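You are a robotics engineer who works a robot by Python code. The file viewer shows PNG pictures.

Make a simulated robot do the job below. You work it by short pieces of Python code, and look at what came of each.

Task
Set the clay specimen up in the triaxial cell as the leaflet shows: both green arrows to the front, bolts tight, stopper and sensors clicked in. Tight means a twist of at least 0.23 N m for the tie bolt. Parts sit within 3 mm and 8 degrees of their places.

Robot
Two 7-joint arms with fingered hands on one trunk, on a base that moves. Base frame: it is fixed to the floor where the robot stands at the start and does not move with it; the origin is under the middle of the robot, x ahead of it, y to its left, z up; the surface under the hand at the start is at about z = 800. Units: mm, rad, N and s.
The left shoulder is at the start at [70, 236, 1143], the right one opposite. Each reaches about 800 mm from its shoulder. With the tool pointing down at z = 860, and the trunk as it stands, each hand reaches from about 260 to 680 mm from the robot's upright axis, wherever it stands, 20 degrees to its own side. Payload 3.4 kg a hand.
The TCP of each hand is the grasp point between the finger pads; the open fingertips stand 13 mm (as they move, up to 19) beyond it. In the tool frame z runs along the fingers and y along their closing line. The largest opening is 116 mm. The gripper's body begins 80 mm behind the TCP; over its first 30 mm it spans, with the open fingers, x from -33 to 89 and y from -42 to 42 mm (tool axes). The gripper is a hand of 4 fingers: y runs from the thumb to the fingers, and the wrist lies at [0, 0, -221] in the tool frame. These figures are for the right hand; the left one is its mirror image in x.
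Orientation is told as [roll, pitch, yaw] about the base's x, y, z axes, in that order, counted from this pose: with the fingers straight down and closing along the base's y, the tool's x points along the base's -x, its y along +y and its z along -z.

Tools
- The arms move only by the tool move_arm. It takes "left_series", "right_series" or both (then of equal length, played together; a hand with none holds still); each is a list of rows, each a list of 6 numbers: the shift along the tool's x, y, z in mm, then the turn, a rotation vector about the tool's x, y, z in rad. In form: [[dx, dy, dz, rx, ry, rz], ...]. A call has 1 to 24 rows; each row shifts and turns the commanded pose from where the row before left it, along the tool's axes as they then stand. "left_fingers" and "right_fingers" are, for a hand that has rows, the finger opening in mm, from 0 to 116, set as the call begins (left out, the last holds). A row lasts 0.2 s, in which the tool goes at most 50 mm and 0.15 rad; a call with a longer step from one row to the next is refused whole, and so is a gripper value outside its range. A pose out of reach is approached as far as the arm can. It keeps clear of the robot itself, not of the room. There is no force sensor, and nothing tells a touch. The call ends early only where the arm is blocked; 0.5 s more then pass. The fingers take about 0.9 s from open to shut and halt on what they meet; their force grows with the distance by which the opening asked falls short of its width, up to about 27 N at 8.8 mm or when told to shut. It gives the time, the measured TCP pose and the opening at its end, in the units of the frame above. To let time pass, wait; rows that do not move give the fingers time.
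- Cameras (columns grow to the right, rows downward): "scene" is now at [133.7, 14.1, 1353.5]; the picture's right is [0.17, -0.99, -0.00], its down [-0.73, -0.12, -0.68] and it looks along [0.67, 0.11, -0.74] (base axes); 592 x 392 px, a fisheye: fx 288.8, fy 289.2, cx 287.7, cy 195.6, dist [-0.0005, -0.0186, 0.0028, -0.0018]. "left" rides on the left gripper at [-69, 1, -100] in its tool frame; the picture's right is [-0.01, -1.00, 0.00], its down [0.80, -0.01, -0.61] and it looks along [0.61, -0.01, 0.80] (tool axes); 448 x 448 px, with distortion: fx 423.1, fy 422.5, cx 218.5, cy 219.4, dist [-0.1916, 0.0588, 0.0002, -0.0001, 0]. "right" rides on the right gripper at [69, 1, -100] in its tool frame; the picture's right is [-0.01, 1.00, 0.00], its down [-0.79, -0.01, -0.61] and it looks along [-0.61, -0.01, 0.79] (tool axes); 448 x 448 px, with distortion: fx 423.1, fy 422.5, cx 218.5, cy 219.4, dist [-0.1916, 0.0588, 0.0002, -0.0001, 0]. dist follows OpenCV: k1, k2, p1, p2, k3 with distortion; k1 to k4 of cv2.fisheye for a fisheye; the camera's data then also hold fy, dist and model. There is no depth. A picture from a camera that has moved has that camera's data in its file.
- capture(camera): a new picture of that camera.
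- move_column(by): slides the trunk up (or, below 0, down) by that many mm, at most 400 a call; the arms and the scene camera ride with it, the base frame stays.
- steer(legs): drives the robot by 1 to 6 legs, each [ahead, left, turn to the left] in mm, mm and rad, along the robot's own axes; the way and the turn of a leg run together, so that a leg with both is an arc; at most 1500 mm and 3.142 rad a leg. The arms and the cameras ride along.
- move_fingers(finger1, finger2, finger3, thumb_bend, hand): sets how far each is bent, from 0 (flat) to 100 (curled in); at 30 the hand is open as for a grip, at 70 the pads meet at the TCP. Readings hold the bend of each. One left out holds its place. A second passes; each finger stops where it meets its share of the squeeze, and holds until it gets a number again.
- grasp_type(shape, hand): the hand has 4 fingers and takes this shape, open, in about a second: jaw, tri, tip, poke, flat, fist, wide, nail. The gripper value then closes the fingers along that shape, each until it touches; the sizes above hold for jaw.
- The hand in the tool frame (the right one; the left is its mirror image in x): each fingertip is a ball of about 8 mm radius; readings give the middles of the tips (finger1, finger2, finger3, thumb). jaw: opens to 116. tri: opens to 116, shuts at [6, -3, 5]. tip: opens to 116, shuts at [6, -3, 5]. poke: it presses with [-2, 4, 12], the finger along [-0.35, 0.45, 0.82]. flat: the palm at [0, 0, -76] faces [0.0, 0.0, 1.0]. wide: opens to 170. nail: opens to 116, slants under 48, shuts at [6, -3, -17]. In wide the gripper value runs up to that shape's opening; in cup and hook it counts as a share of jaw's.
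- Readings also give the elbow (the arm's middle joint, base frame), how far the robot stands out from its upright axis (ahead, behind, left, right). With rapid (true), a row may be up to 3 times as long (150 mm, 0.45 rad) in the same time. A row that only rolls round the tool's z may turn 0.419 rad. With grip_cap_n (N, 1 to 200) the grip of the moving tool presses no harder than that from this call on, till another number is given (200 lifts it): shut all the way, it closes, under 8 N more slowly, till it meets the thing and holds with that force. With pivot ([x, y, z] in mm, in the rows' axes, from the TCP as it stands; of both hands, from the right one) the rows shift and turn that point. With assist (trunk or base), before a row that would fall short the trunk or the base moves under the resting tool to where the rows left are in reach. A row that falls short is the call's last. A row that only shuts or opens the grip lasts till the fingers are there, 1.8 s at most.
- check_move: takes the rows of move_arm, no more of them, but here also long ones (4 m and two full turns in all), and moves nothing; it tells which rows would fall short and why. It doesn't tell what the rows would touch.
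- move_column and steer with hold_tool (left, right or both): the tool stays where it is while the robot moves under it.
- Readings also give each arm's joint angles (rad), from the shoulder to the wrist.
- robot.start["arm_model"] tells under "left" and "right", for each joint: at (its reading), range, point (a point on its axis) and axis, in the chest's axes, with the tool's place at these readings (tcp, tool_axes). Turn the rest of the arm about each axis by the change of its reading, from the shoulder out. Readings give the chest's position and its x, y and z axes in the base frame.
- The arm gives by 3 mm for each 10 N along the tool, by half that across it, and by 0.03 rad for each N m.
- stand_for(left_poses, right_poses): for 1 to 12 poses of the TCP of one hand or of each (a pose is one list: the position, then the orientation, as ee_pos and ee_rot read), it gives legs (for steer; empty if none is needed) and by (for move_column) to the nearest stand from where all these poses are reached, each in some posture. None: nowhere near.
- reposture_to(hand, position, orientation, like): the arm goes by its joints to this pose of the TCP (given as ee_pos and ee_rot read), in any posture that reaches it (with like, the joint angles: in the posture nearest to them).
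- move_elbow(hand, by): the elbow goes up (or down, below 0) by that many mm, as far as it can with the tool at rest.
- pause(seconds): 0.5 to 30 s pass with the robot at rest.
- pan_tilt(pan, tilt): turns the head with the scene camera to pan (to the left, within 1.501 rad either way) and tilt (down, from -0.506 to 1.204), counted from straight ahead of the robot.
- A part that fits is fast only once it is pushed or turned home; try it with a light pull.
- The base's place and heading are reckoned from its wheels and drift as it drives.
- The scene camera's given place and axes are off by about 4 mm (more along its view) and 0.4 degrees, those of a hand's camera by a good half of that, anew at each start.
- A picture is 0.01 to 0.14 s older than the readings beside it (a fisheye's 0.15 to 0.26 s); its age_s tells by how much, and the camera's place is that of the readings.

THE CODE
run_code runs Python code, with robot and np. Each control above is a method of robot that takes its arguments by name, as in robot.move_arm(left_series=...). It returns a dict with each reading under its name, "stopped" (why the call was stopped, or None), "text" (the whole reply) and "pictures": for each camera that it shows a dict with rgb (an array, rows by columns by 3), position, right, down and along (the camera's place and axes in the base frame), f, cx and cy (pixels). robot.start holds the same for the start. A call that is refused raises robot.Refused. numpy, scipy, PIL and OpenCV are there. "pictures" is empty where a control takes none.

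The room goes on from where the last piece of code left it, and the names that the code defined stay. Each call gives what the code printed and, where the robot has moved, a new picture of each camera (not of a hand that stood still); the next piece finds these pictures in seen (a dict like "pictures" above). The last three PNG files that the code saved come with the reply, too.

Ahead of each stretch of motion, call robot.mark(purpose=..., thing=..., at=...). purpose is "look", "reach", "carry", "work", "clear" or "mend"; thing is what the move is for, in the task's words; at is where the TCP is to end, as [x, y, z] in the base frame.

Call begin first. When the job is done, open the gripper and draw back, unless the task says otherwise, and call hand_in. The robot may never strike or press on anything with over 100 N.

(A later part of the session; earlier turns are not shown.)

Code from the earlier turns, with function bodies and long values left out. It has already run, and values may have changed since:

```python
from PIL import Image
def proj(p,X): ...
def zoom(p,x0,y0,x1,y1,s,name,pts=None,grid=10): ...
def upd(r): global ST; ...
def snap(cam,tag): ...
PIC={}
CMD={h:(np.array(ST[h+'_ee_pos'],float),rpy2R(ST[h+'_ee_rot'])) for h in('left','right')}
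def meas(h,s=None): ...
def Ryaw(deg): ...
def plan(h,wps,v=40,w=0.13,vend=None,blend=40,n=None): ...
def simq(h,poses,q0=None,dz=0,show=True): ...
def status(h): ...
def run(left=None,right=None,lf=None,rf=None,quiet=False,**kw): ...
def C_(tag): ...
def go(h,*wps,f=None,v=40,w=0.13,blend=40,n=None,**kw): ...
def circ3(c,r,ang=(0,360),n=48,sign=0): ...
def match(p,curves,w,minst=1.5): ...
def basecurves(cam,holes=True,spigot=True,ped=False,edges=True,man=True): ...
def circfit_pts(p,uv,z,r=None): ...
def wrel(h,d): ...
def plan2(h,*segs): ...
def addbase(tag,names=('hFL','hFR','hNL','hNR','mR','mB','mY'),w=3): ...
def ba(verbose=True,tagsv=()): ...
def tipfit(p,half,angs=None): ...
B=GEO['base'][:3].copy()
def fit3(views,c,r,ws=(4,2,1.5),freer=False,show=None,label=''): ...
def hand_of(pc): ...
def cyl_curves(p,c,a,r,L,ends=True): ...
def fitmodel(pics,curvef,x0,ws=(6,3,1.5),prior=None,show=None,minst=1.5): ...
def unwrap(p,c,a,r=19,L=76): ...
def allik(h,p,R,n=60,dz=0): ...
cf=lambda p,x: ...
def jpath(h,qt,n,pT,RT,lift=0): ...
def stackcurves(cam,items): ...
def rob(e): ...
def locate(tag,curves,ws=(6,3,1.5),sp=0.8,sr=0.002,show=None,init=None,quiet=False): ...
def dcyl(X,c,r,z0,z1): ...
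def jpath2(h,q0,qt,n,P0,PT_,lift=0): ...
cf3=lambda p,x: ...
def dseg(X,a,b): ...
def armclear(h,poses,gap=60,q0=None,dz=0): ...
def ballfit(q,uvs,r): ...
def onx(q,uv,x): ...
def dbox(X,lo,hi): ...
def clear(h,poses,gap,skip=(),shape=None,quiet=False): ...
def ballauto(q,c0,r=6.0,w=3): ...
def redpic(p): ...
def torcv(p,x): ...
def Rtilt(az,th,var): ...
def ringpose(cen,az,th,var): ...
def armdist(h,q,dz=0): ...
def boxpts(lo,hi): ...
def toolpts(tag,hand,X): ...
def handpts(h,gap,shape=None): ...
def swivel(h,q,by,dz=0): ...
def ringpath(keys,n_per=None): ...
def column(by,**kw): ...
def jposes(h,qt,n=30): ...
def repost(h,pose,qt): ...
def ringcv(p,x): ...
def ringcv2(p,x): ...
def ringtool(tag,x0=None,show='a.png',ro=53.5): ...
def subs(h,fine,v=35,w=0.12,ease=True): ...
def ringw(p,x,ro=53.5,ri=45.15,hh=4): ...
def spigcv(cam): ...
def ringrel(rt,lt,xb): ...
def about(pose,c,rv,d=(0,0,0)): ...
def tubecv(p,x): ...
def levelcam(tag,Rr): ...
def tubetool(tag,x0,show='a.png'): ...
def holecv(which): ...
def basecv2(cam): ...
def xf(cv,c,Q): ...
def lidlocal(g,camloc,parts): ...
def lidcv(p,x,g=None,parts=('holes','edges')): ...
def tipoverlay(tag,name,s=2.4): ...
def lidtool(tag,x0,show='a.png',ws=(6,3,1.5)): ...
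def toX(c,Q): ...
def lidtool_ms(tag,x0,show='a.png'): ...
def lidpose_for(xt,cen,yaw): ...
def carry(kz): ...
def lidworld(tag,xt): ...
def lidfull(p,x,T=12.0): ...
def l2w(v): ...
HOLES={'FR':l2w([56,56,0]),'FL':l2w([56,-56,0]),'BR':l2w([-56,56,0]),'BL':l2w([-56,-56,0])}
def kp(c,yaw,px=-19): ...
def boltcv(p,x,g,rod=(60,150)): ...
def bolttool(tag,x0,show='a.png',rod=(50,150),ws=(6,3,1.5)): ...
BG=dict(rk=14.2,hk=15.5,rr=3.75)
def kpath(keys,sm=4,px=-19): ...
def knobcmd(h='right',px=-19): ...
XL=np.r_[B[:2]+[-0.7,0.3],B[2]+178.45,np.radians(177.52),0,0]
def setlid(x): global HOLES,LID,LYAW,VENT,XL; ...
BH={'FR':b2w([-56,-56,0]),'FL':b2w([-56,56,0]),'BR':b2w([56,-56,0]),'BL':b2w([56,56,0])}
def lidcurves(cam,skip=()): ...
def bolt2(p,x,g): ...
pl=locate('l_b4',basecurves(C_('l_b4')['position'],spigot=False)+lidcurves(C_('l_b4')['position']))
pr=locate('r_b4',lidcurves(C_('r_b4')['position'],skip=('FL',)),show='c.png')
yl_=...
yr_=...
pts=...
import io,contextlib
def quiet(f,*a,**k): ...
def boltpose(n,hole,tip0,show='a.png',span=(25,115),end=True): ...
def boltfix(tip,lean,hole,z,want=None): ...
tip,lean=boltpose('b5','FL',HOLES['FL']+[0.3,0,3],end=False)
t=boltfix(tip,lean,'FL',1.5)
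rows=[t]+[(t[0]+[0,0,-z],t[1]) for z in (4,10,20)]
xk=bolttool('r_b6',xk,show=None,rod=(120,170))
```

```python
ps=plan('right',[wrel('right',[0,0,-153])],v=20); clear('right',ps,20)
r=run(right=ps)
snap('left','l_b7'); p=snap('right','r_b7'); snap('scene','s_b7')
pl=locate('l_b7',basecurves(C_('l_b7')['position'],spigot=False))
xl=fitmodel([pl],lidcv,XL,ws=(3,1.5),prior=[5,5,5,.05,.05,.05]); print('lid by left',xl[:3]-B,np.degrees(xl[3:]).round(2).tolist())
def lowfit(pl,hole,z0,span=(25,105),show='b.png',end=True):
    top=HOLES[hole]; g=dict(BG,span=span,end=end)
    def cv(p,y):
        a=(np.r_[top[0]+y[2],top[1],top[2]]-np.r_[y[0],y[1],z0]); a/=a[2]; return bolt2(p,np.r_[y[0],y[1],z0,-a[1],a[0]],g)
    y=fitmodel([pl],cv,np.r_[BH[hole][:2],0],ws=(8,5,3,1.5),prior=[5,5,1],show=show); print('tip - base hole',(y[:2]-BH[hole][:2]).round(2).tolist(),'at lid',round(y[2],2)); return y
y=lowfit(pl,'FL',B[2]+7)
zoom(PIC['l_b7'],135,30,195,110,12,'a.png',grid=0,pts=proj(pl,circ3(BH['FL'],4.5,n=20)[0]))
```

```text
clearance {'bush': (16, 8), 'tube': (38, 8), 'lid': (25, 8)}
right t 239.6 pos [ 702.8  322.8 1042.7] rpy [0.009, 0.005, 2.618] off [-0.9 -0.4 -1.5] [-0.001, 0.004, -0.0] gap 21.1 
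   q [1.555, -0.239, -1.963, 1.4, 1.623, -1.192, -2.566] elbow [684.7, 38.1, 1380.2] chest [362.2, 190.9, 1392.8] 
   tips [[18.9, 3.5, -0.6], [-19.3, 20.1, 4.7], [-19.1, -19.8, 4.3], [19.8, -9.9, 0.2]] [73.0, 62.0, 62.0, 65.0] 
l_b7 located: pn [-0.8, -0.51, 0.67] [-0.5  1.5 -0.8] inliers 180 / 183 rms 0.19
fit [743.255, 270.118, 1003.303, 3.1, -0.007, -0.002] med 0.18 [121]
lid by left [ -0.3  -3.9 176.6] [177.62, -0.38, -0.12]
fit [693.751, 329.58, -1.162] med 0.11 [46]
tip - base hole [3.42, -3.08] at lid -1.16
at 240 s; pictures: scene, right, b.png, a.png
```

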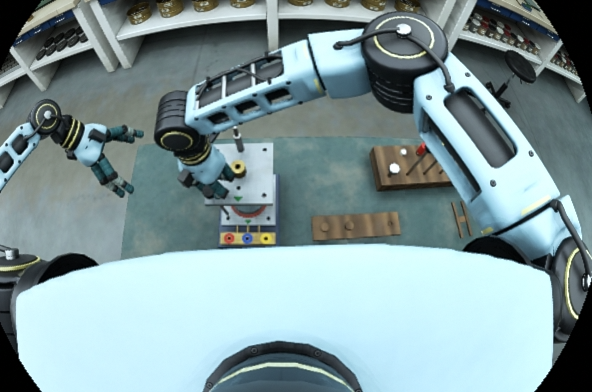

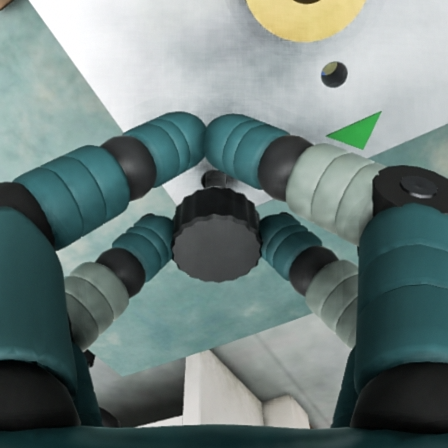

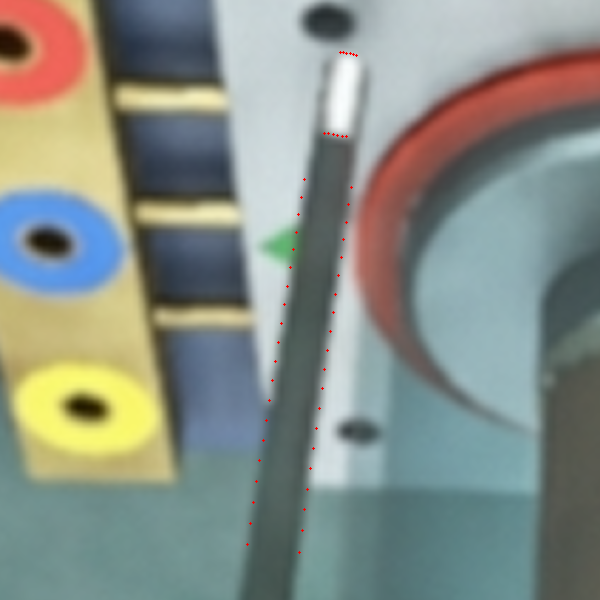

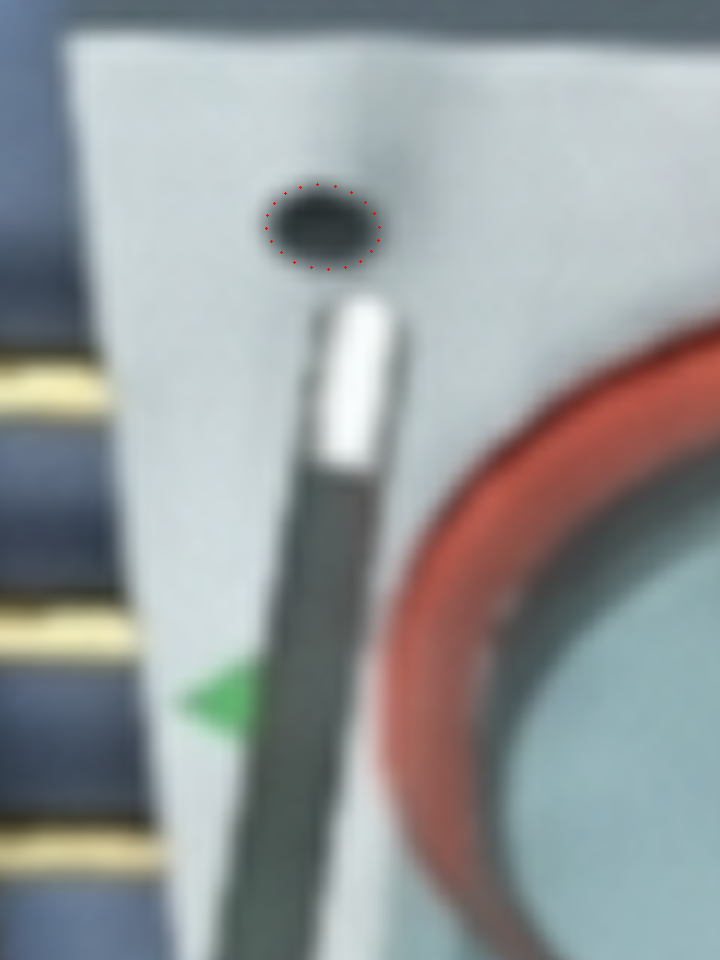

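```python
xl=fitmodel([pl],lidcv,XL,ws=(3,1.5),prior=[5,5,.01,.05,.0002,.0002]); print('lid by left',xl[:3]-B,np.degrees(xl[3:]).round(2).tolist())
xl=fitmodel([quiet(locate,'l_b4',basecurves(C_('l_b4')['position'],spigot=False))],lidcv,XL,ws=(3,1.5),prior=[5,5,.01,.05,.0002,.0002]); print('before',xl[:3]-B,np.degrees(xl[3:]).round(2).tolist())
def lidnear(cam,skip=()):
    p={'position':np.array(cam)}; return lidcurves(cam,skip)+lidcv(p,XL,None,('bush',))
pr=locate('r_b7',lidnear(C_('r_b7')['position'],('FL',)),sp=1.5,show='a.png')
xk=bolttool('r_b7',xk,show=None,rod=None)
hp,hR=hand_of(pr); kt=hp+hR@Ryaw(0).T@xk[:3]; print('knob top - lid hole',kt-HOLES['FL'])
zoom(PIC['r_b7'],185,150,250,215,12,'b.png',grid=0,pts=proj(pr,circ3(HOLES['FL'],4.8,n=24)[0]))
zoom(PIC['l_b7'],110,180,180,290,9,'c.png',grid=0,pts=proj(pl,circ3(HOLES['FL'],4.8,n=24)[0]))
```

```text
fit [742.231, 274.781, 1005.191, 3.099, -0.0, -0.0] med 0.17 [111]
lid by left [ -1.3   0.8 178.5] [177.55, -0.01, -0.0]
fit [742.449, 274.328, 1005.19, 3.096, -0.002, 0.0] med 0.12 [136]
before [ -1.1   0.3 178.5] [177.41, -0.12, 0.0]
r_b7 located: pn [3.05, 0.09, 1.72] [ 0.5  2.1 -1.6] inliers 49 / 55 rms 0.22
fit [19.41, -0.517, 1.087, -0.005, -0.013] med 0.45 [71]
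knob top in tool [-19.41, -0.52, -1.09] tilt [-0.27, -0.75]
knob top - lid hole [-2.2  0.6 39. ]
at 240 s; pictures: a.png, b.png, c.png
```

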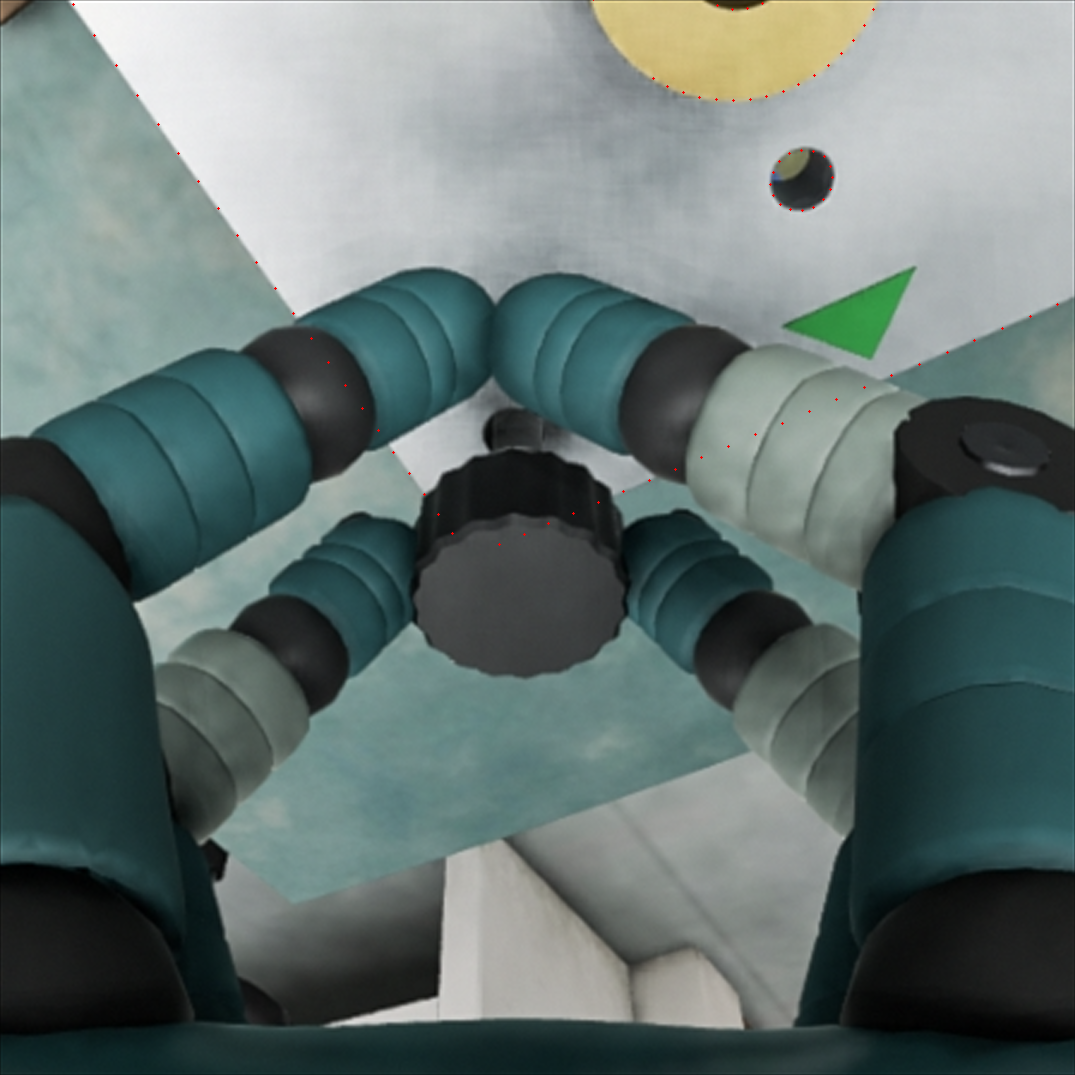

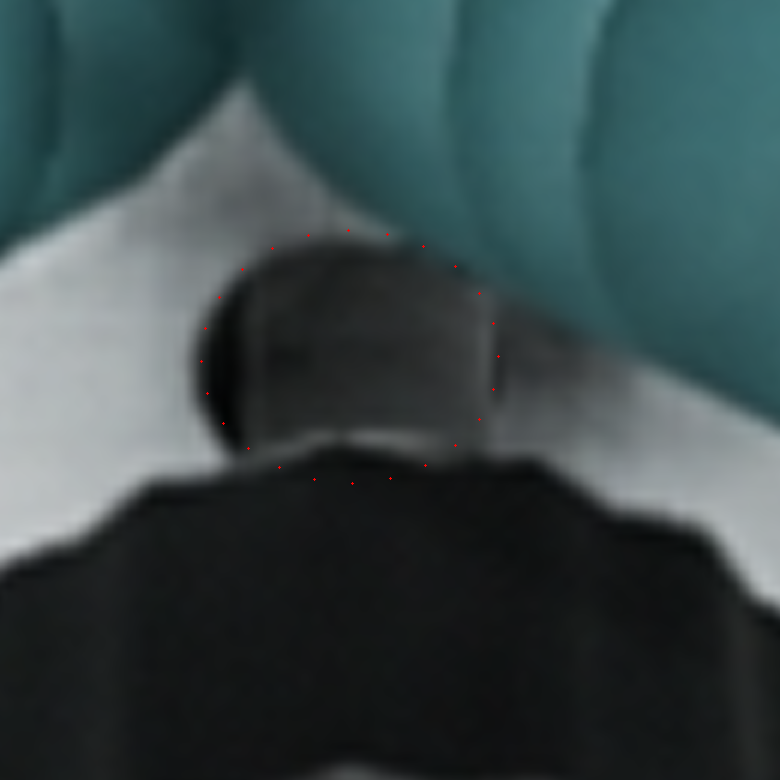

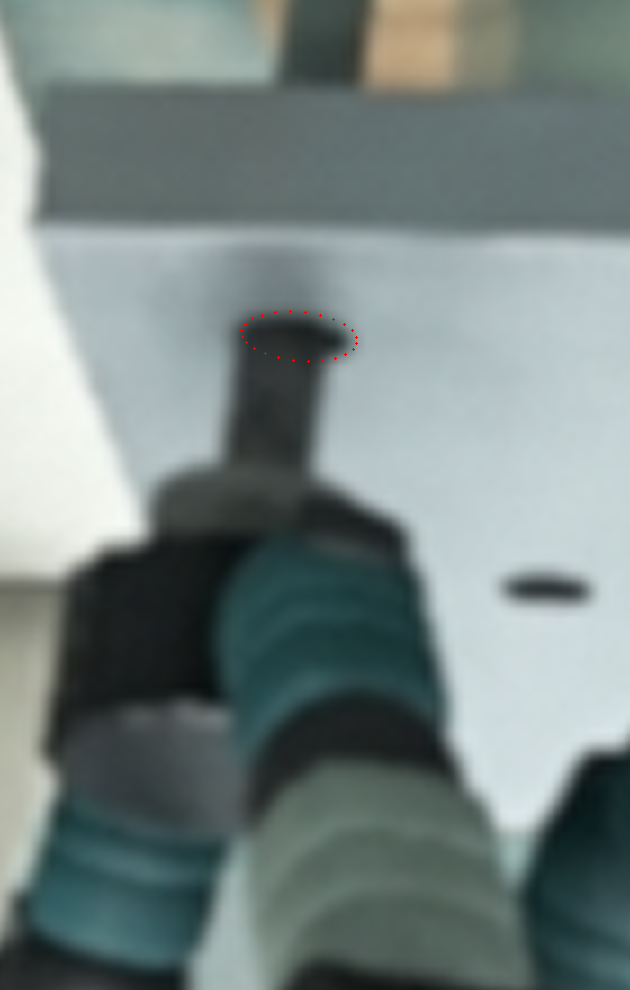

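```python
def lowfix(kt,tipw,hole,dz):
    lean=(kt-tipw)[:2]/(kt-tipw)[2]; want=(HOLES[hole]-BH[hole])[:2]/178.5*0.7; dl=want-lean
    aim=BH[hole][:2]+want*(kt[2]-B[2]); c=CMD['right'][0]+CMD['right'][1]@[-19.5,-0.5,-1]
    print('shift',(aim-kt[:2]).round(2).tolist(),'lean change',dl.round(3).tolist())
    return about(CMD['right'],c,[-dl[1],dl[0],0],np.r_[aim-kt[:2],dz])
t=lowfix(kt,np.r_[y[:2],B[2]+7.5],'FL',-3.5); go('right',t,n=3)
def lowmeas(n,hole,show='b.png',end=True,span=(25,105)):
    global xk
    lt,rt='l_'+n,'r_'+n; snap('left',lt); snap('right',rt)
    pl=quiet(locate,lt,basecurves(C_(lt)['position'],spigot=False)); pr=quiet(locate,rt,lidnear(C_(rt)['position'],(hole,)),sp=1.5)
    xk=quiet(bolttool,rt,xk,show=None,rod=None); hp,hR=hand_of(pr); kt=hp+hR@Ryaw(0).T@xk[:3]; z0=kt[2]-BG['L']
    print('knob in tool',(Ryaw(0).T@xk[:3]).round(2).tolist(),'knob top - lid hole',(kt-HOLES[hole]).round(2).tolist(),'tip height %.1f'%(z0-B[2]))
    y=lowfit(pl,hole,z0,show=None,end=end,span=span); u=proj(pl,BH[hole])
    zoom(PIC[lt],u[0]-25,u[1]-15,u[0]+25,u[1]+45,12,show,grid=0,pts=np.vstack([proj(pl,circ3(BH[hole],4.5,n=20)[0]),proj(pl,circ3(np.r_[y[:2],z0],3.8,n=20)[0])]))
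    return kt,np.r_[y[:2],z0]
kt,tipw=lowmeas('b8','FL',end=False)
```

```text
shift [2.32, -0.58] lean change [0.027, -0.017]
right t 240.5 pos [ 706.6  321.7 1039.1] rpy [0.008, -0.025, 2.62] off [ 0.6 -1.  -1. ] [-0.003, 0.002, 0.002] gap 21.1 
   q [1.534, -0.222, -1.957, 1.382, 1.634, -1.183, -2.602] elbow [686.9, 35.9, 1371.9] chest [362.2, 190.9, 1392.8] 
   tips [[18.9, 3.5, -0.6], [-19.3, 20.1, 4.7], [-19.1, -19.8, 4.3], [19.8, -9.9, 0.2]] [73.0, 62.0, 62.0, 65.0] 
knob in tool [-19.88, -0.59, -1.62] knob top - lid hole [0.31, 0.26, 36.48] tip height 4.9
fit [687.088, 335.71, -0.487] med 0.09 [44]
tip - base hole [-3.24, 3.05] at lid -0.49
at 241 s; pictures: scene, right, b.png
```

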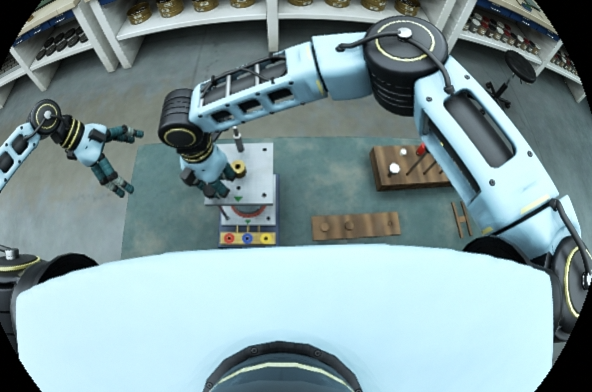

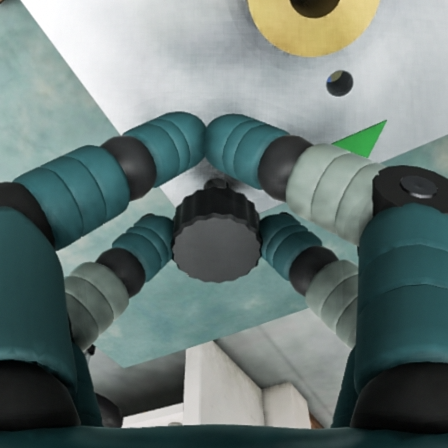

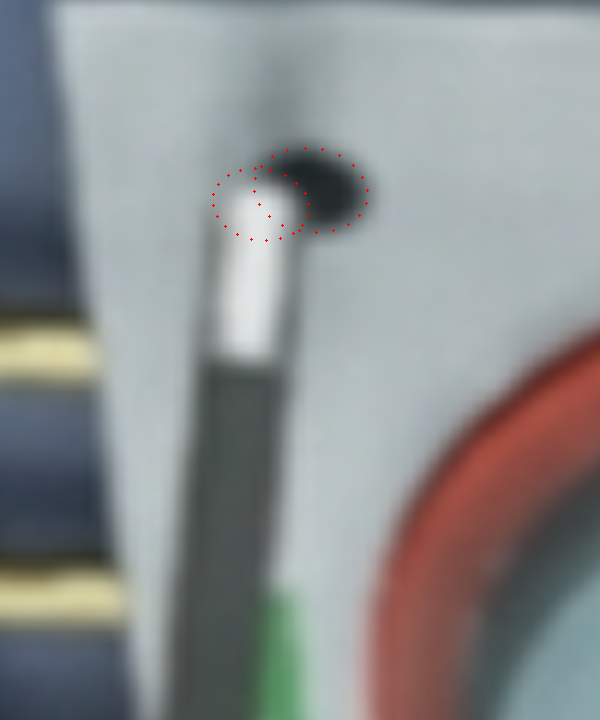

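```python
t=lowfix(kt,tipw,'FL',-1.5); go('right',t,n=2)
kt,tipw=lowmeas('b9','FL',end=False)
```

```text
shift [-0.15, -0.27] lean change [-0.016, 0.013]
right t 241.3 pos [ 705.1  321.7 1037.7] rpy [0.009, -0.008, 2.618] off [-0.7 -0.7 -1.3] [0.001, 0.003, 0.0] gap 21.1 
   q [1.539, -0.229, -1.965, 1.391, 1.621, -1.185, -2.585] elbow [686.1, 39.5, 1372.9] chest [362.1, 190.9, 1392.8] 
   tips [[18.9, 3.5, -0.6], [-19.3, 20.1, 4.7], [-19.1, -19.8, 4.3], [19.8, -9.9, 0.2]] [73.0, 62.0, 62.0, 65.0] 
knob in tool [-19.7, -0.57, -1.76] knob top - lid hole [-0.4, -0.74, 35.44] tip height 3.9
fit [688.231, 334.143, -0.793] med 0.13 [45]
tip - base hole [-2.1, 1.48] at lid -0.79
at 241 s; pictures: scene, b.png
```

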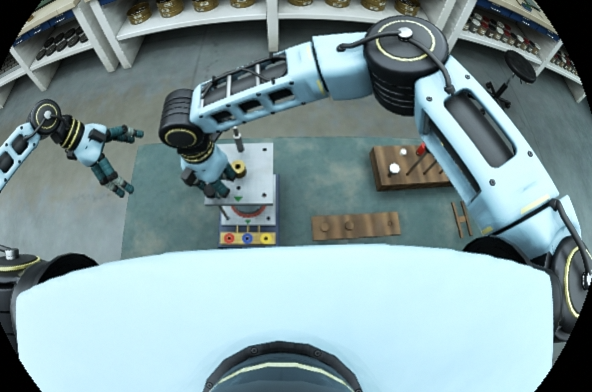

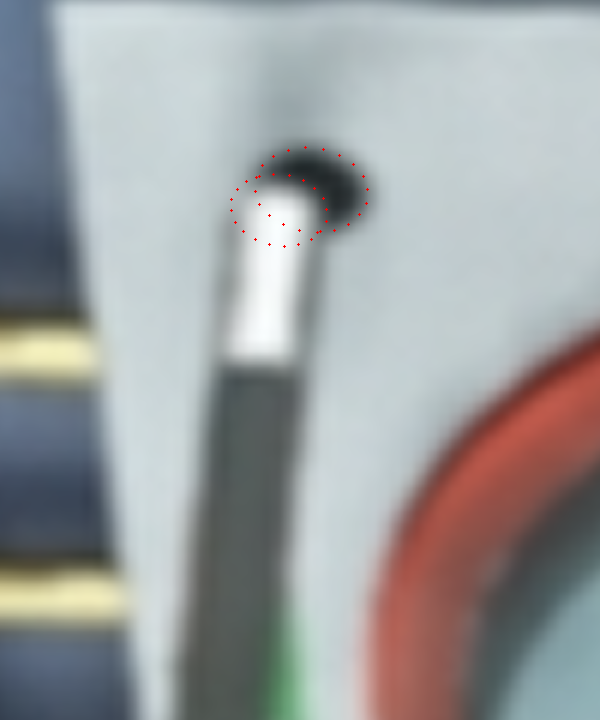

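```python
c=CMD['right'][0]+CMD['right'][1]@[-19.5,-0.5,-1]
dl=np.array([-0.012,0.016]); t=about(CMD['right'],c,[-dl[1],dl[0],0],[0.9,0.5,-1.2]); go('right',t,n=2)
kt,tipw=lowmeas('b10','FL',end=False)
```

```text
right t 242.0 pos [ 706.   322.1 1037.4] rpy [0.02, 0.01, 2.621] off [-0.8 -0.8 -0.7] [-0.001, 0.005, 0.003] gap 21.1 
   q [1.541, -0.248, -1.97, 1.375, 1.618, -1.201, -2.578] elbow [682.7, 43.2, 1373.1] chest [362.0, 191.1, 1392.8] 
   tips [[18.9, 3.5, -0.6], [-19.3, 20.1, 4.7], [-19.1, -19.8, 4.3], [19.8, -9.9, 0.2]] [73.0, 62.0, 62.0, 65.0] 
knob in tool [-19.54, -0.55, -1.8] knob top - lid hole [0.75, -0.55, 34.2] tip height 2.7
fit [687.354, 332.814, 0.034] med 0.11 [43]
tip - base hole [-2.98, 0.16] at lid 0.03
at 242 s; pictures: scene, b.png
```

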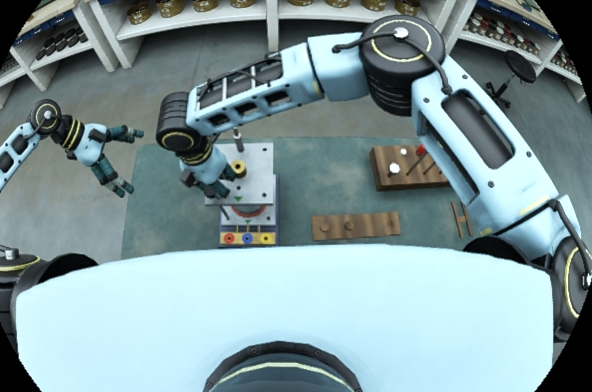

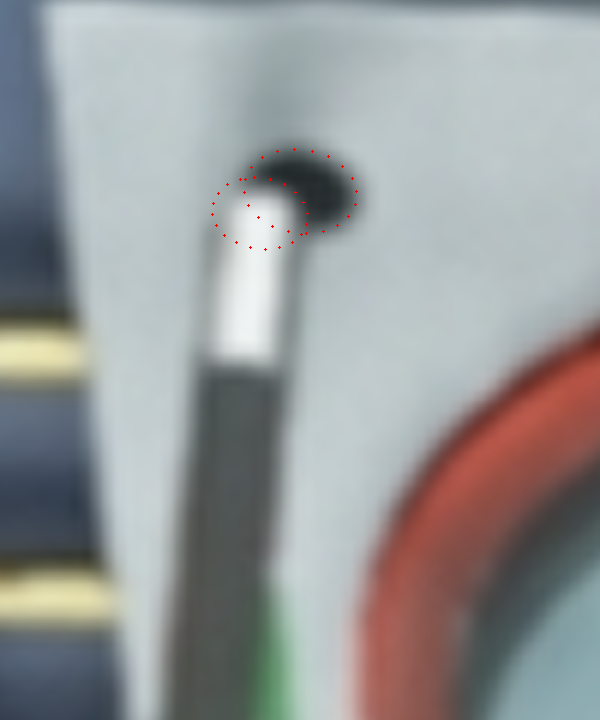

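```python
run(right=[wrel('right',[-0.8,0,0])])
kt,tipw=lowmeas('b11','FL',end=False)
```

```text
right t 242.6 pos [ 706.1  323.1 1037.5] rpy [0.02, 0.01, 2.621] off [ 0.1  0.2 -0.6] [-0.001, 0.005, 0.003] gap 21.1 
   q [1.541, -0.25, -1.97, 1.377, 1.618, -1.201, -2.574] elbow [684.4, 44.7, 1373.1] chest [362.1, 191.0, 1392.8] 
   tips [[18.9, 3.5, -0.6], [-19.3, 20.1, 4.7], [-19.1, -19.8, 4.3], [19.8, -9.9, 0.2]] [73.0, 62.0, 62.0, 65.0] 
knob in tool [-19.55, -0.52, -1.86] knob top - lid hole [0.23, -0.18, 34.54] tip height 3.0
fit [690.16, 331.705, 0.291] med 0.14 [46]
tip - base hole [-0.17, -0.95] at lid 0.29
at 243 s; pictures: scene, b.png
```

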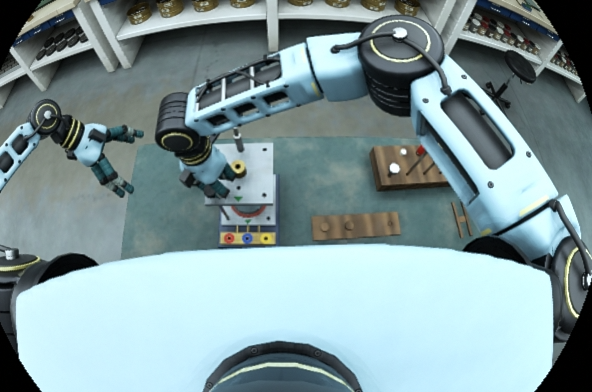

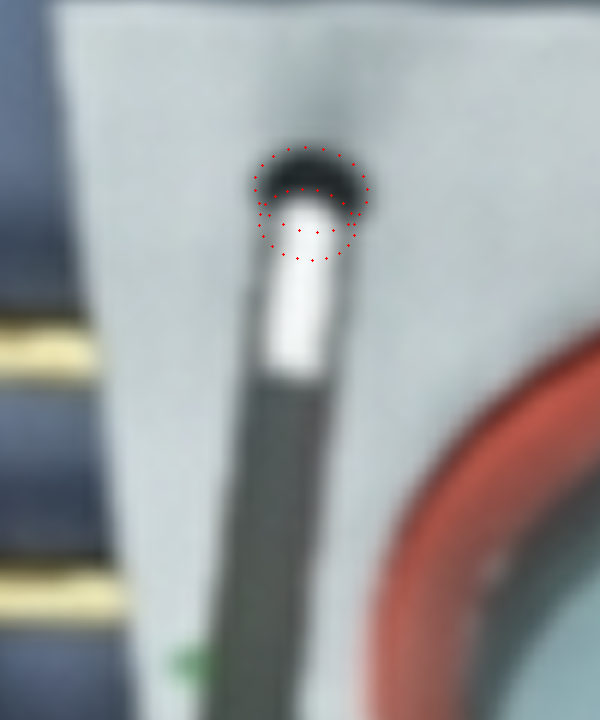

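```python
run(right=[wrel('right',[0,0,z]) for z in (-2.5,-5,-7)])
kt,tipw=lowmeas('b12','FL',end=False)
zoom(PIC['l_b12'],110,180,180,290,9,'c.png',grid=0)
```

```text
right t 243.7 pos [ 705.5  323.8 1034. ] rpy [0.016, 0.005, 2.621] off [-0.5  0.9  2.9] [0.005, 0.008, 0.003] gap 21.7 
   q [1.538, -0.253, -1.979, 1.363, 1.627, -1.187, -2.587] elbow [684.2, 43.6, 1372.3] chest [359.7, 189.9, 1394.2] 
   tips [[18.9, 3.5, -0.6], [-19.0, 19.1, 3.6], [-19.1, -19.8, 4.3], [19.8, -9.9, 0.2]] [73.0, 63.0, 62.0, 65.0] 
knob in tool [-19.1, -0.16, -3.96] knob top - lid hole [0.01, 0.2, 34.03] tip height 2.5
fit [690.477, 331.343, -0.174] med 0.15 [46]
tip - base hole [0.15, -1.32] at lid -0.17
at 244 s; pictures: scene, b.png, c.png
```

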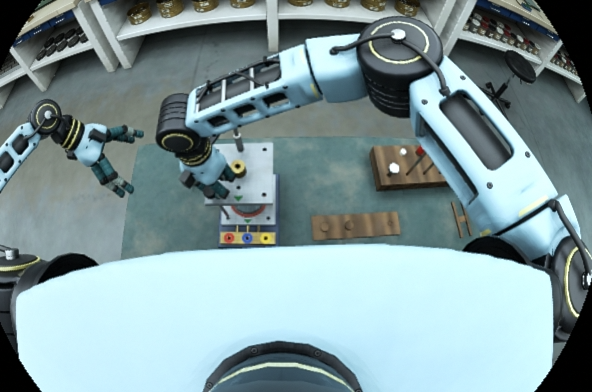

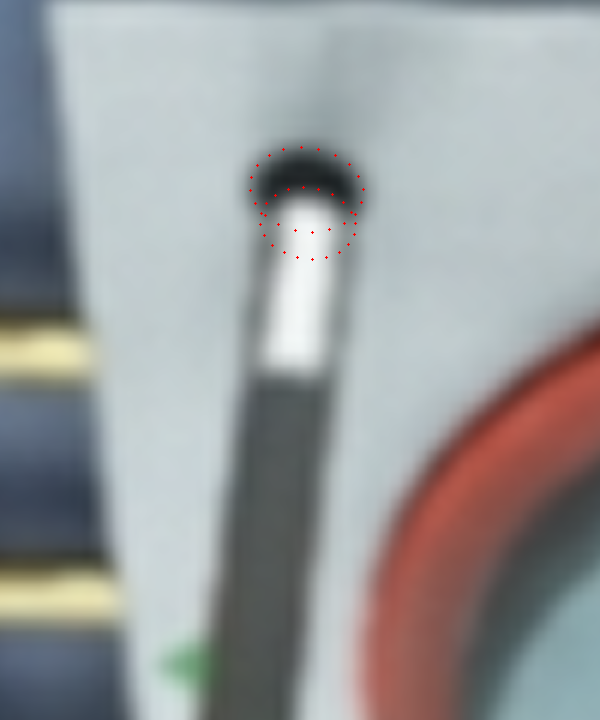

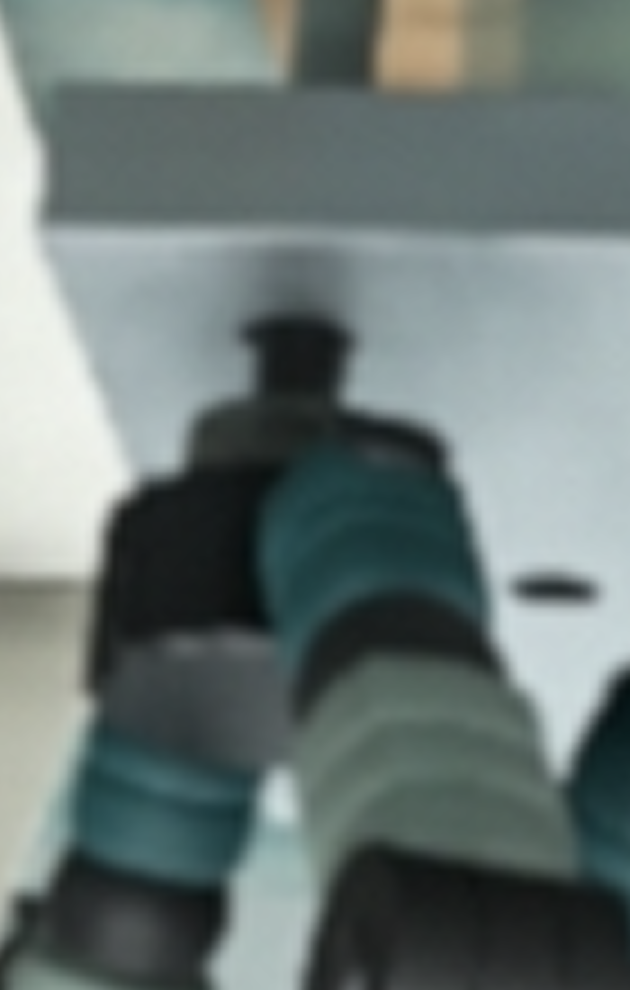

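```python
BG['L']=212.4
c=CMD['right'][0]+CMD['right'][1]@[-19.5,-0.5,-3]
dl=np.array([0,-0.014]); t=about(CMD['right'],c,[-dl[1],dl[0],0],[0,0,7.0]); run(right=[wrel('right',[0,0,6]),t])
kt,tipw=lowmeas('b13','FL',end=False)
```

```text
right t 244.6 pos [ 706.3  323.3 1037.5] rpy [0.005, 0.012, 2.618] off [ 0.3  0.4 -0.5] [-0.003, -0.004, 0.0] gap 21.6 
   q [1.548, -0.243, -1.977, 1.391, 1.614, -1.182, -2.569] elbow [685.2, 43.8, 1376.8] chest [361.6, 190.7, 1392.2] 
   tips [[18.9, 3.5, -0.6], [-19.4, 20.1, 4.6], [-19.1, -19.8, 4.3], [19.8, -9.9, 0.2]] [73.0, 62.0, 62.0, 65.0] 
knob in tool [-19.06, -0.1, -2.75] knob top - lid hole [0.33, -0.83, 34.53] tip height 0.6
fit [689.963, 330.093, 0.358] med 0.11 [46]
tip - base hole [-0.37, -2.57] at lid 0.36
at 245 s; pictures: scene, b.png
```

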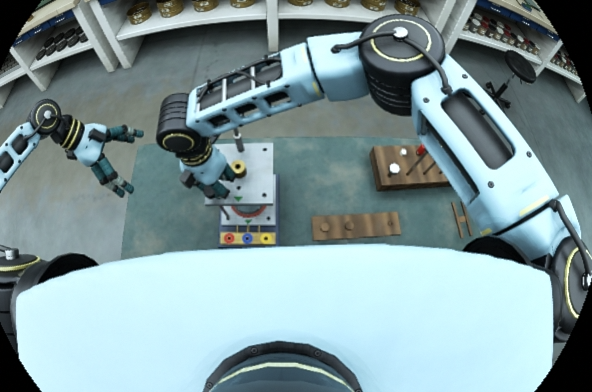

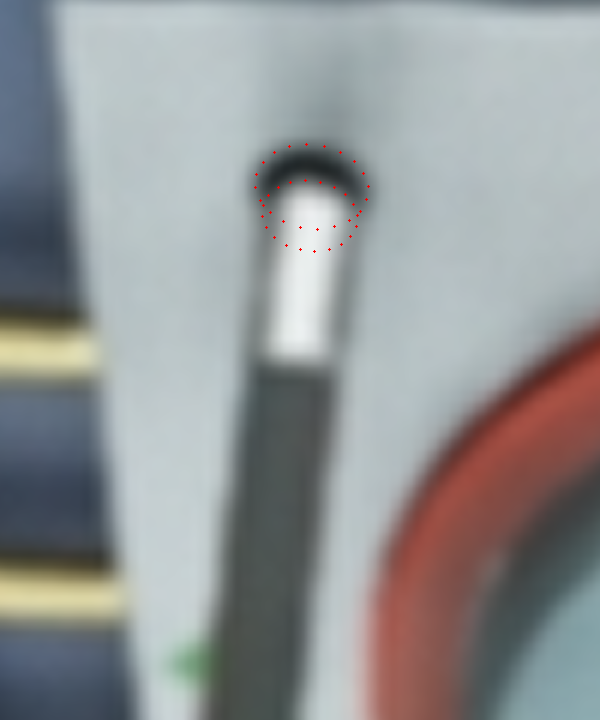

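```python
c=CMD['right'][0]+CMD['right'][1]@[-19.5,-0.5,-3]
dl=np.array([-0.001,-0.012]); t=about(CMD['right'],c,[-dl[1],dl[0],0],[0,0.2,1.0]); run(right=[t,t])
kt,tipw=lowmeas('b14','FL',end=False)
```

```text
right t 245.2 pos [ 704.9  322.3 1037.4] rpy [0.001, 0.008, 2.621] off [-1.1 -0.8 -1.5] [-0.01, -0.001, 0.003] gap 21.6 
   q [1.55, -0.236, -1.974, 1.4, 1.611, -1.176, -2.566] elbow [686.6, 38.9, 1373.6] chest [361.7, 190.8, 1392.3] 
   tips [[18.9, 3.5, -0.6], [-19.4, 20.1, 4.6], [-19.1, -19.8, 4.3], [19.8, -9.9, 0.2]] [73.0, 62.0, 62.0, 65.0] 
knob in tool [-19.6, -0.58, -2.41] knob top - lid hole [0.19, 0.04, 35.22] tip height 1.3
fit [689.866, 331.55, 0.138] med 0.12 [46]
tip - base hole [-0.47, -1.11] at lid 0.14
at 245 s; pictures: scene, b.png
```

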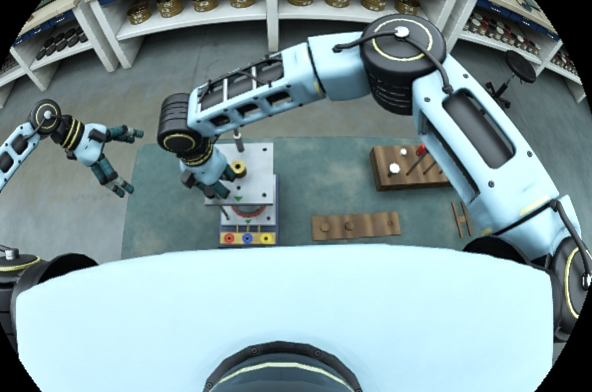

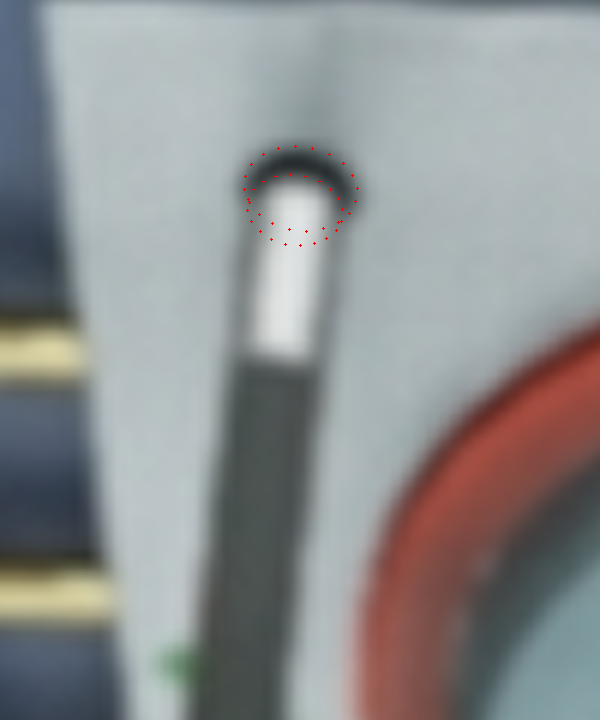

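```python
c=CMD['right'][0]+CMD['right'][1]@[-19.5,-0.5,-3]
t=about(CMD['right'],c,[0.003,0,0],[0,0,-1]); run(right=[t,(t[0]+[0,0,-2],t[1]),(t[0]+[0,0,-4],t[1])])
kt,tipw=lowmeas('b15','FL',end=False)
```

```text
right t 246.1 pos [ 705.6  323.  1034.3] rpy [-0.006, 0.003, 2.623] off [-0.4 -0.2  0.4] [-0.004, -0.001, 0.005] gap 21.6 
   q [1.539, -0.232, -1.981, 1.396, 1.602, -1.162, -2.567] elbow [687.9, 37.5, 1372.3] chest [361.8, 191.0, 1392.3] 
   tips [[18.9, 3.5, -0.6], [-18.6, 18.7, 4.7], [-19.1, -19.8, 4.3], [19.8, -9.9, 0.2]] [73.0, 62.0, 62.0, 65.0] 
knob in tool [-19.71, -0.69, -2.06] knob top - lid hole [0.55, 0.15, 30.72] tip height -3.2
fit [688.914, 333.848, 0.217] med 0.11 [46]
tip - base hole [-1.42, 1.19] at lid 0.22
at 246 s; pictures: scene, right, b.png
```

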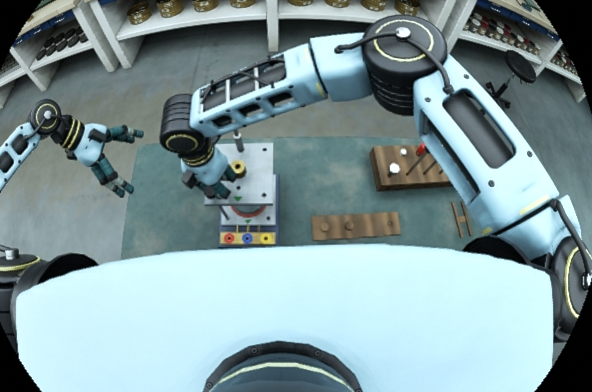

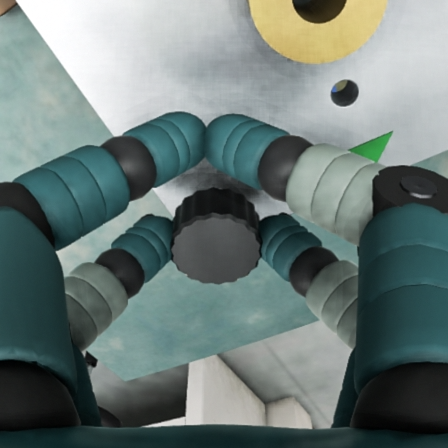

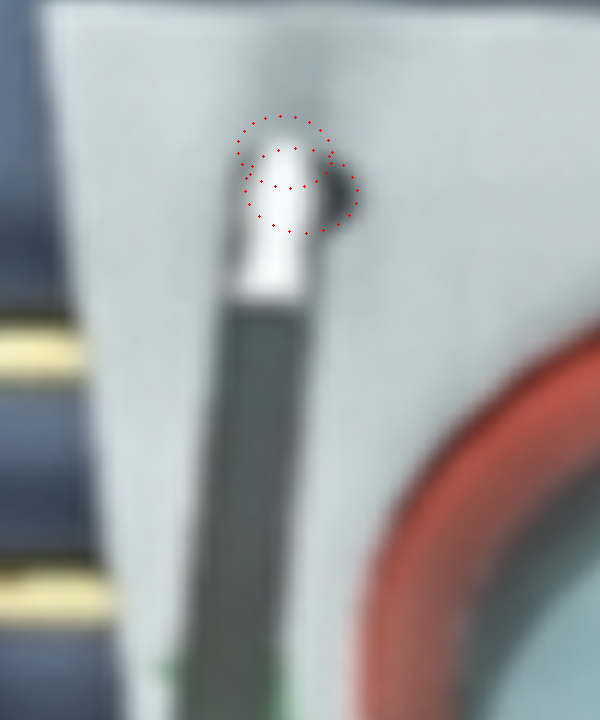

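```python
c=CMD['right'][0]+CMD['right'][1]@[-19.5,-0.5,-3]
t=about(CMD['right'],c,[-0.006,-0.002,0],[-0.2,0,-2]); run(right=[t,(t[0]+[0,0,-2],t[1])])
kt,tipw=lowmeas('b16','FL',end=False)
zoom(PIC['l_b16'],110,180,180,290,9,'c.png',grid=0)
```

```text
right t 246.7 pos [ 706.6  324.  1030.8] rpy [-0.006, 0.002, 2.622] off [0.8 0.9 0.8] [0.002, 0.002, 0.004] gap 21.7 
   q [1.536, -0.234, -1.983, 1.395, 1.599, -1.161, -2.566] elbow [685.5, 40.9, 1371.1] chest [360.8, 189.4, 1392.7] 
   tips [[18.9, 3.5, -0.6], [-18.6, 18.7, 4.7], [-19.1, -19.8, 4.3], [19.8, -9.9, 0.2]] [73.0, 63.0, 62.0, 65.0] 
knob in tool [-19.57, -0.96, -2.28] knob top - lid hole [0.58, 0.63, 29.29] tip height -4.7
fit [690.086, 332.077, 0.749] med 0.12 [46]
tip - base hole [-0.25, -0.58] at lid 0.75
at 247 s; pictures: scene, b.png, c.png
```

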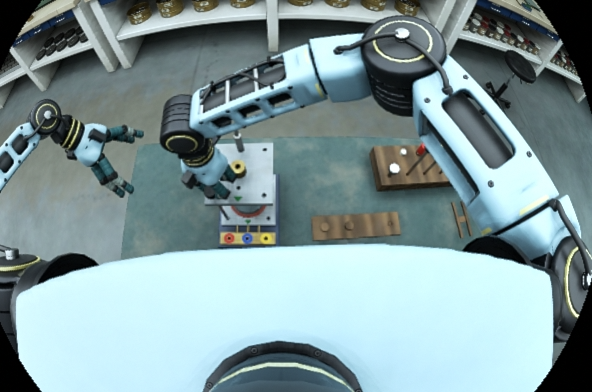

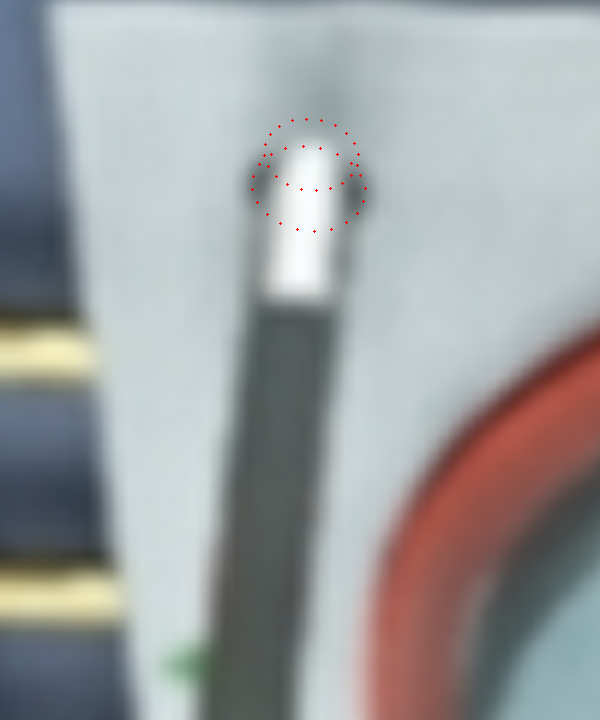

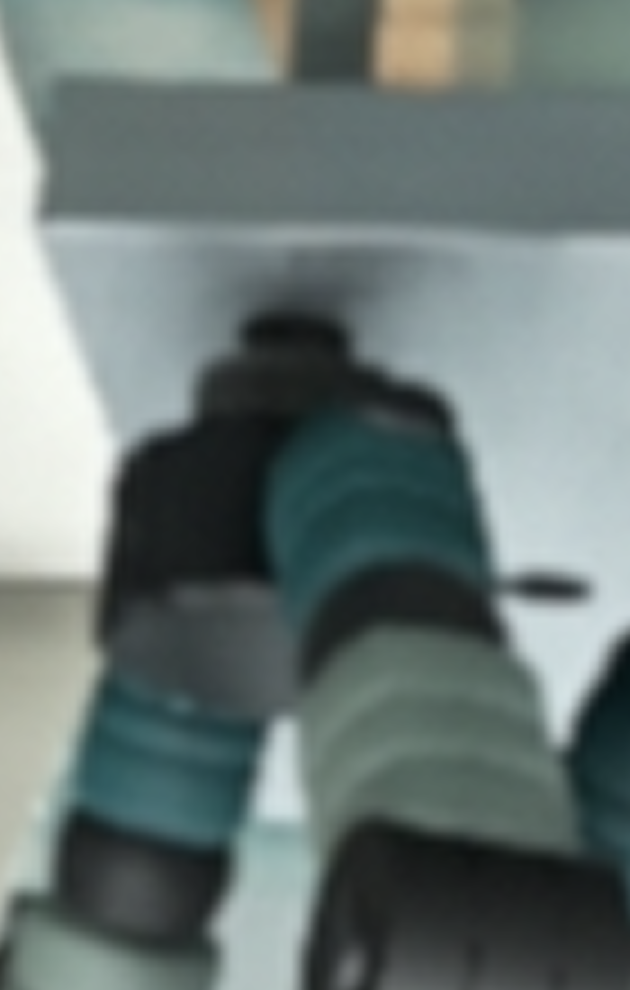

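```python
def turnposes(h,deg,dz,piv,step=0.3):
    p,R=CMD[h]; c=p+R@np.array(piv,float); n=int(np.ceil(abs(np.radians(deg))/step)); 
    wt=np.ones(n+ (1 if n>3 else 0)); 
    if n>3: wt[0]=wt[-1]=0.5
    f=np.cumsum(wt)/wt.sum()
    return [about((p,R),c,R[:,2]*np.radians(deg)*t,R[:,2]*dz*t) for t in f],f
def turn(h,deg,dz,piv,step=0.3,f=None,**kw):
    ps,fr=turnposes(h,deg,dz,piv,step); d=np.diff(np.r_[0,fr])
    a={h+'_series':[[0,0,float(dz*t),0,0,float(np.radians(deg)*t)] for t in d],'pivot':[float(v) for v in piv]}
    if f is not None: a[h+'_fingers']=f
    r=upd(robot.move_arm(**a,**kw)); CMD[h]=ps[-1]
    if r['stopped']: print('!!!',r['text'][:700])
    status(h); return r
PIV=[-19.6,-0.7,0]
ps,_=turnposes('right',180,1,PIV); clear('right',ps,22); simq('right',ps)
robot.mark(purpose='work',thing='tie bolt',at=[float(a) for a in ps[-1][0]])
try:
    r=turn('right',180,1.0,PIV,f=15,grip_cap_n=200)
except robot.Refused as e: print('refused',e)
```

```text
clearance {'post': (39, 0), 'bush': (9, 3), 'tube': (23, 4), 'lid': (10, 11)}
   0 [ 704.1  320.9 1029.9] [1.53, -0.24, -1.99, 1.38, 1.6, -1.16, -2.43] err 0.0 elbow [ 685.   41. 1371.]
   3 [ 689.4  313.9 1029.5] [1.55, -0.22, -2.0, 1.46, 1.59, -1.14, -1.51] err 0.0 elbow [ 687.   35. 1376.]
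   6 [ 674.5  320.5 1029.1] [1.55, -0.25, -2.0, 1.48, 1.59, -1.14, -0.61] err 0.0 elbow [ 685.   43. 1377.]
   9 [ 669.7  336.1 1028.9] [1.54, -0.3, -2.0, 1.42, 1.6, -1.15, 0.24] err 0.0 elbow [ 679.   57. 1374.]
   11 [ 672.5  344.  1028.8] [1.53, -0.33, -2.0, 1.37, 1.61, -1.15, 0.65] err 0.0 elbow [ 676.   64. 1372.]
refused row 2 steps farther than a row can; nothing moved
at 247 s; pictures: scene
```

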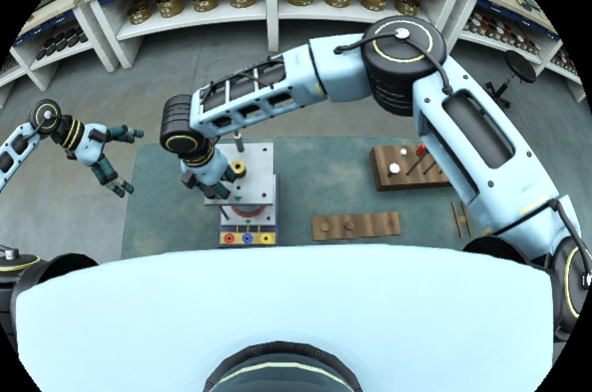

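```python
ps,_=turnposes('right',180,1.0,PIV,step=0.146); print(len(ps))
r=run(right=ps,rf=15,grip_cap_n=200)
def knobleft(tag,hole,z0,show=None):
    """height of the bright thread's upper end, from the left camera"""
    pl=quiet(locate,tag,basecurves(C_(tag)['position'],spigot=False)); top=HOLES[hole]; b=BH[hole]
    a=(top-b)/(top-b)[2]; g=dict(BG,span=(25,105),end=False)
    y=quiet(fitmodel,[pl],lambda p,y:bolt2(p,np.r_[b[0]+y[0],b[1],y[1],-a[1],a[0]+y[2]],g),np.r_[0,B[2]+z0,0],ws=(5,3,1.5),prior=[1,5,.01],show=show)
    xl=quiet(fitmodel,[pl],lidcv,XL,ws=(3,1.5),prior=[5,5,.01,.05,.0002,.02])
    print(tag,'tip depth %.2f'%(B[2]-y[1]),'dx %.2f'%y[0],'| lid',(xl[:2]-B[:2]).round(2).tolist(),np.degrees(xl[3:]).round(2).tolist()); return B[2]-y[1]
snap('left','l_b17'); snap('right','r_b17')
knobleft('l_b16','FL',-4.7); knobleft('l_b17','FL',-6)
a=zoom(PIC['l_b16'],110,180,180,290,8,'c.png',grid=0); b=zoom(PIC['l_b17'],110,180,180,290,8,'c.png',grid=0); Image.fromarray(np.hstack([a,b])).save('c.png')
a=zoom(PIC['r_b16'],150,170,285,300,4,'c.png',grid=0); b=zoom(PIC['r_b17'],150,170,285,300,4,'a.png',grid=0); Image.fromarray(np.hstack([a,b])).save('a.png')
a=zoom(PIC['l_b16'],110,180,180,290,8,'c.png',grid=0); b=zoom(PIC['l_b17'],110,180,180,290,8,'c.png',grid=0); Image.fromarray(np.hstack([a,b])).save('c.png')
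```

```text
23
right t 252.1 pos [ 674.2  343.6 1029.4] rpy [0.003, -0.011, -0.523] off [ 1.7 -0.4  0.6] [-0.005, -0.004, 0.001] gap 20.4 
   q [1.454, -0.295, -1.929, 1.391, 1.499, -1.236, 0.663] elbow [679.5, 54.7, 1354.5] chest [362.0, 190.6, 1392.8] 
   tips [[19.1, 2.7, -1.4], [-18.6, 18.7, 4.7], [-19.1, -19.8, 4.3], [19.9, -8.4, 0.5]] [74.0, 63.0, 62.0, 65.0] 
l_b16 tip depth 4.13 dx -0.13 | lid [-0.83, -0.13] [177.39, -0.0, -0.1]
l_b17 tip depth 4.61 dx -0.04 | lid [-0.88, -0.38] [177.25, -0.0, -0.09]
at 252 s; pictures: scene, right, a.png, c.png
```

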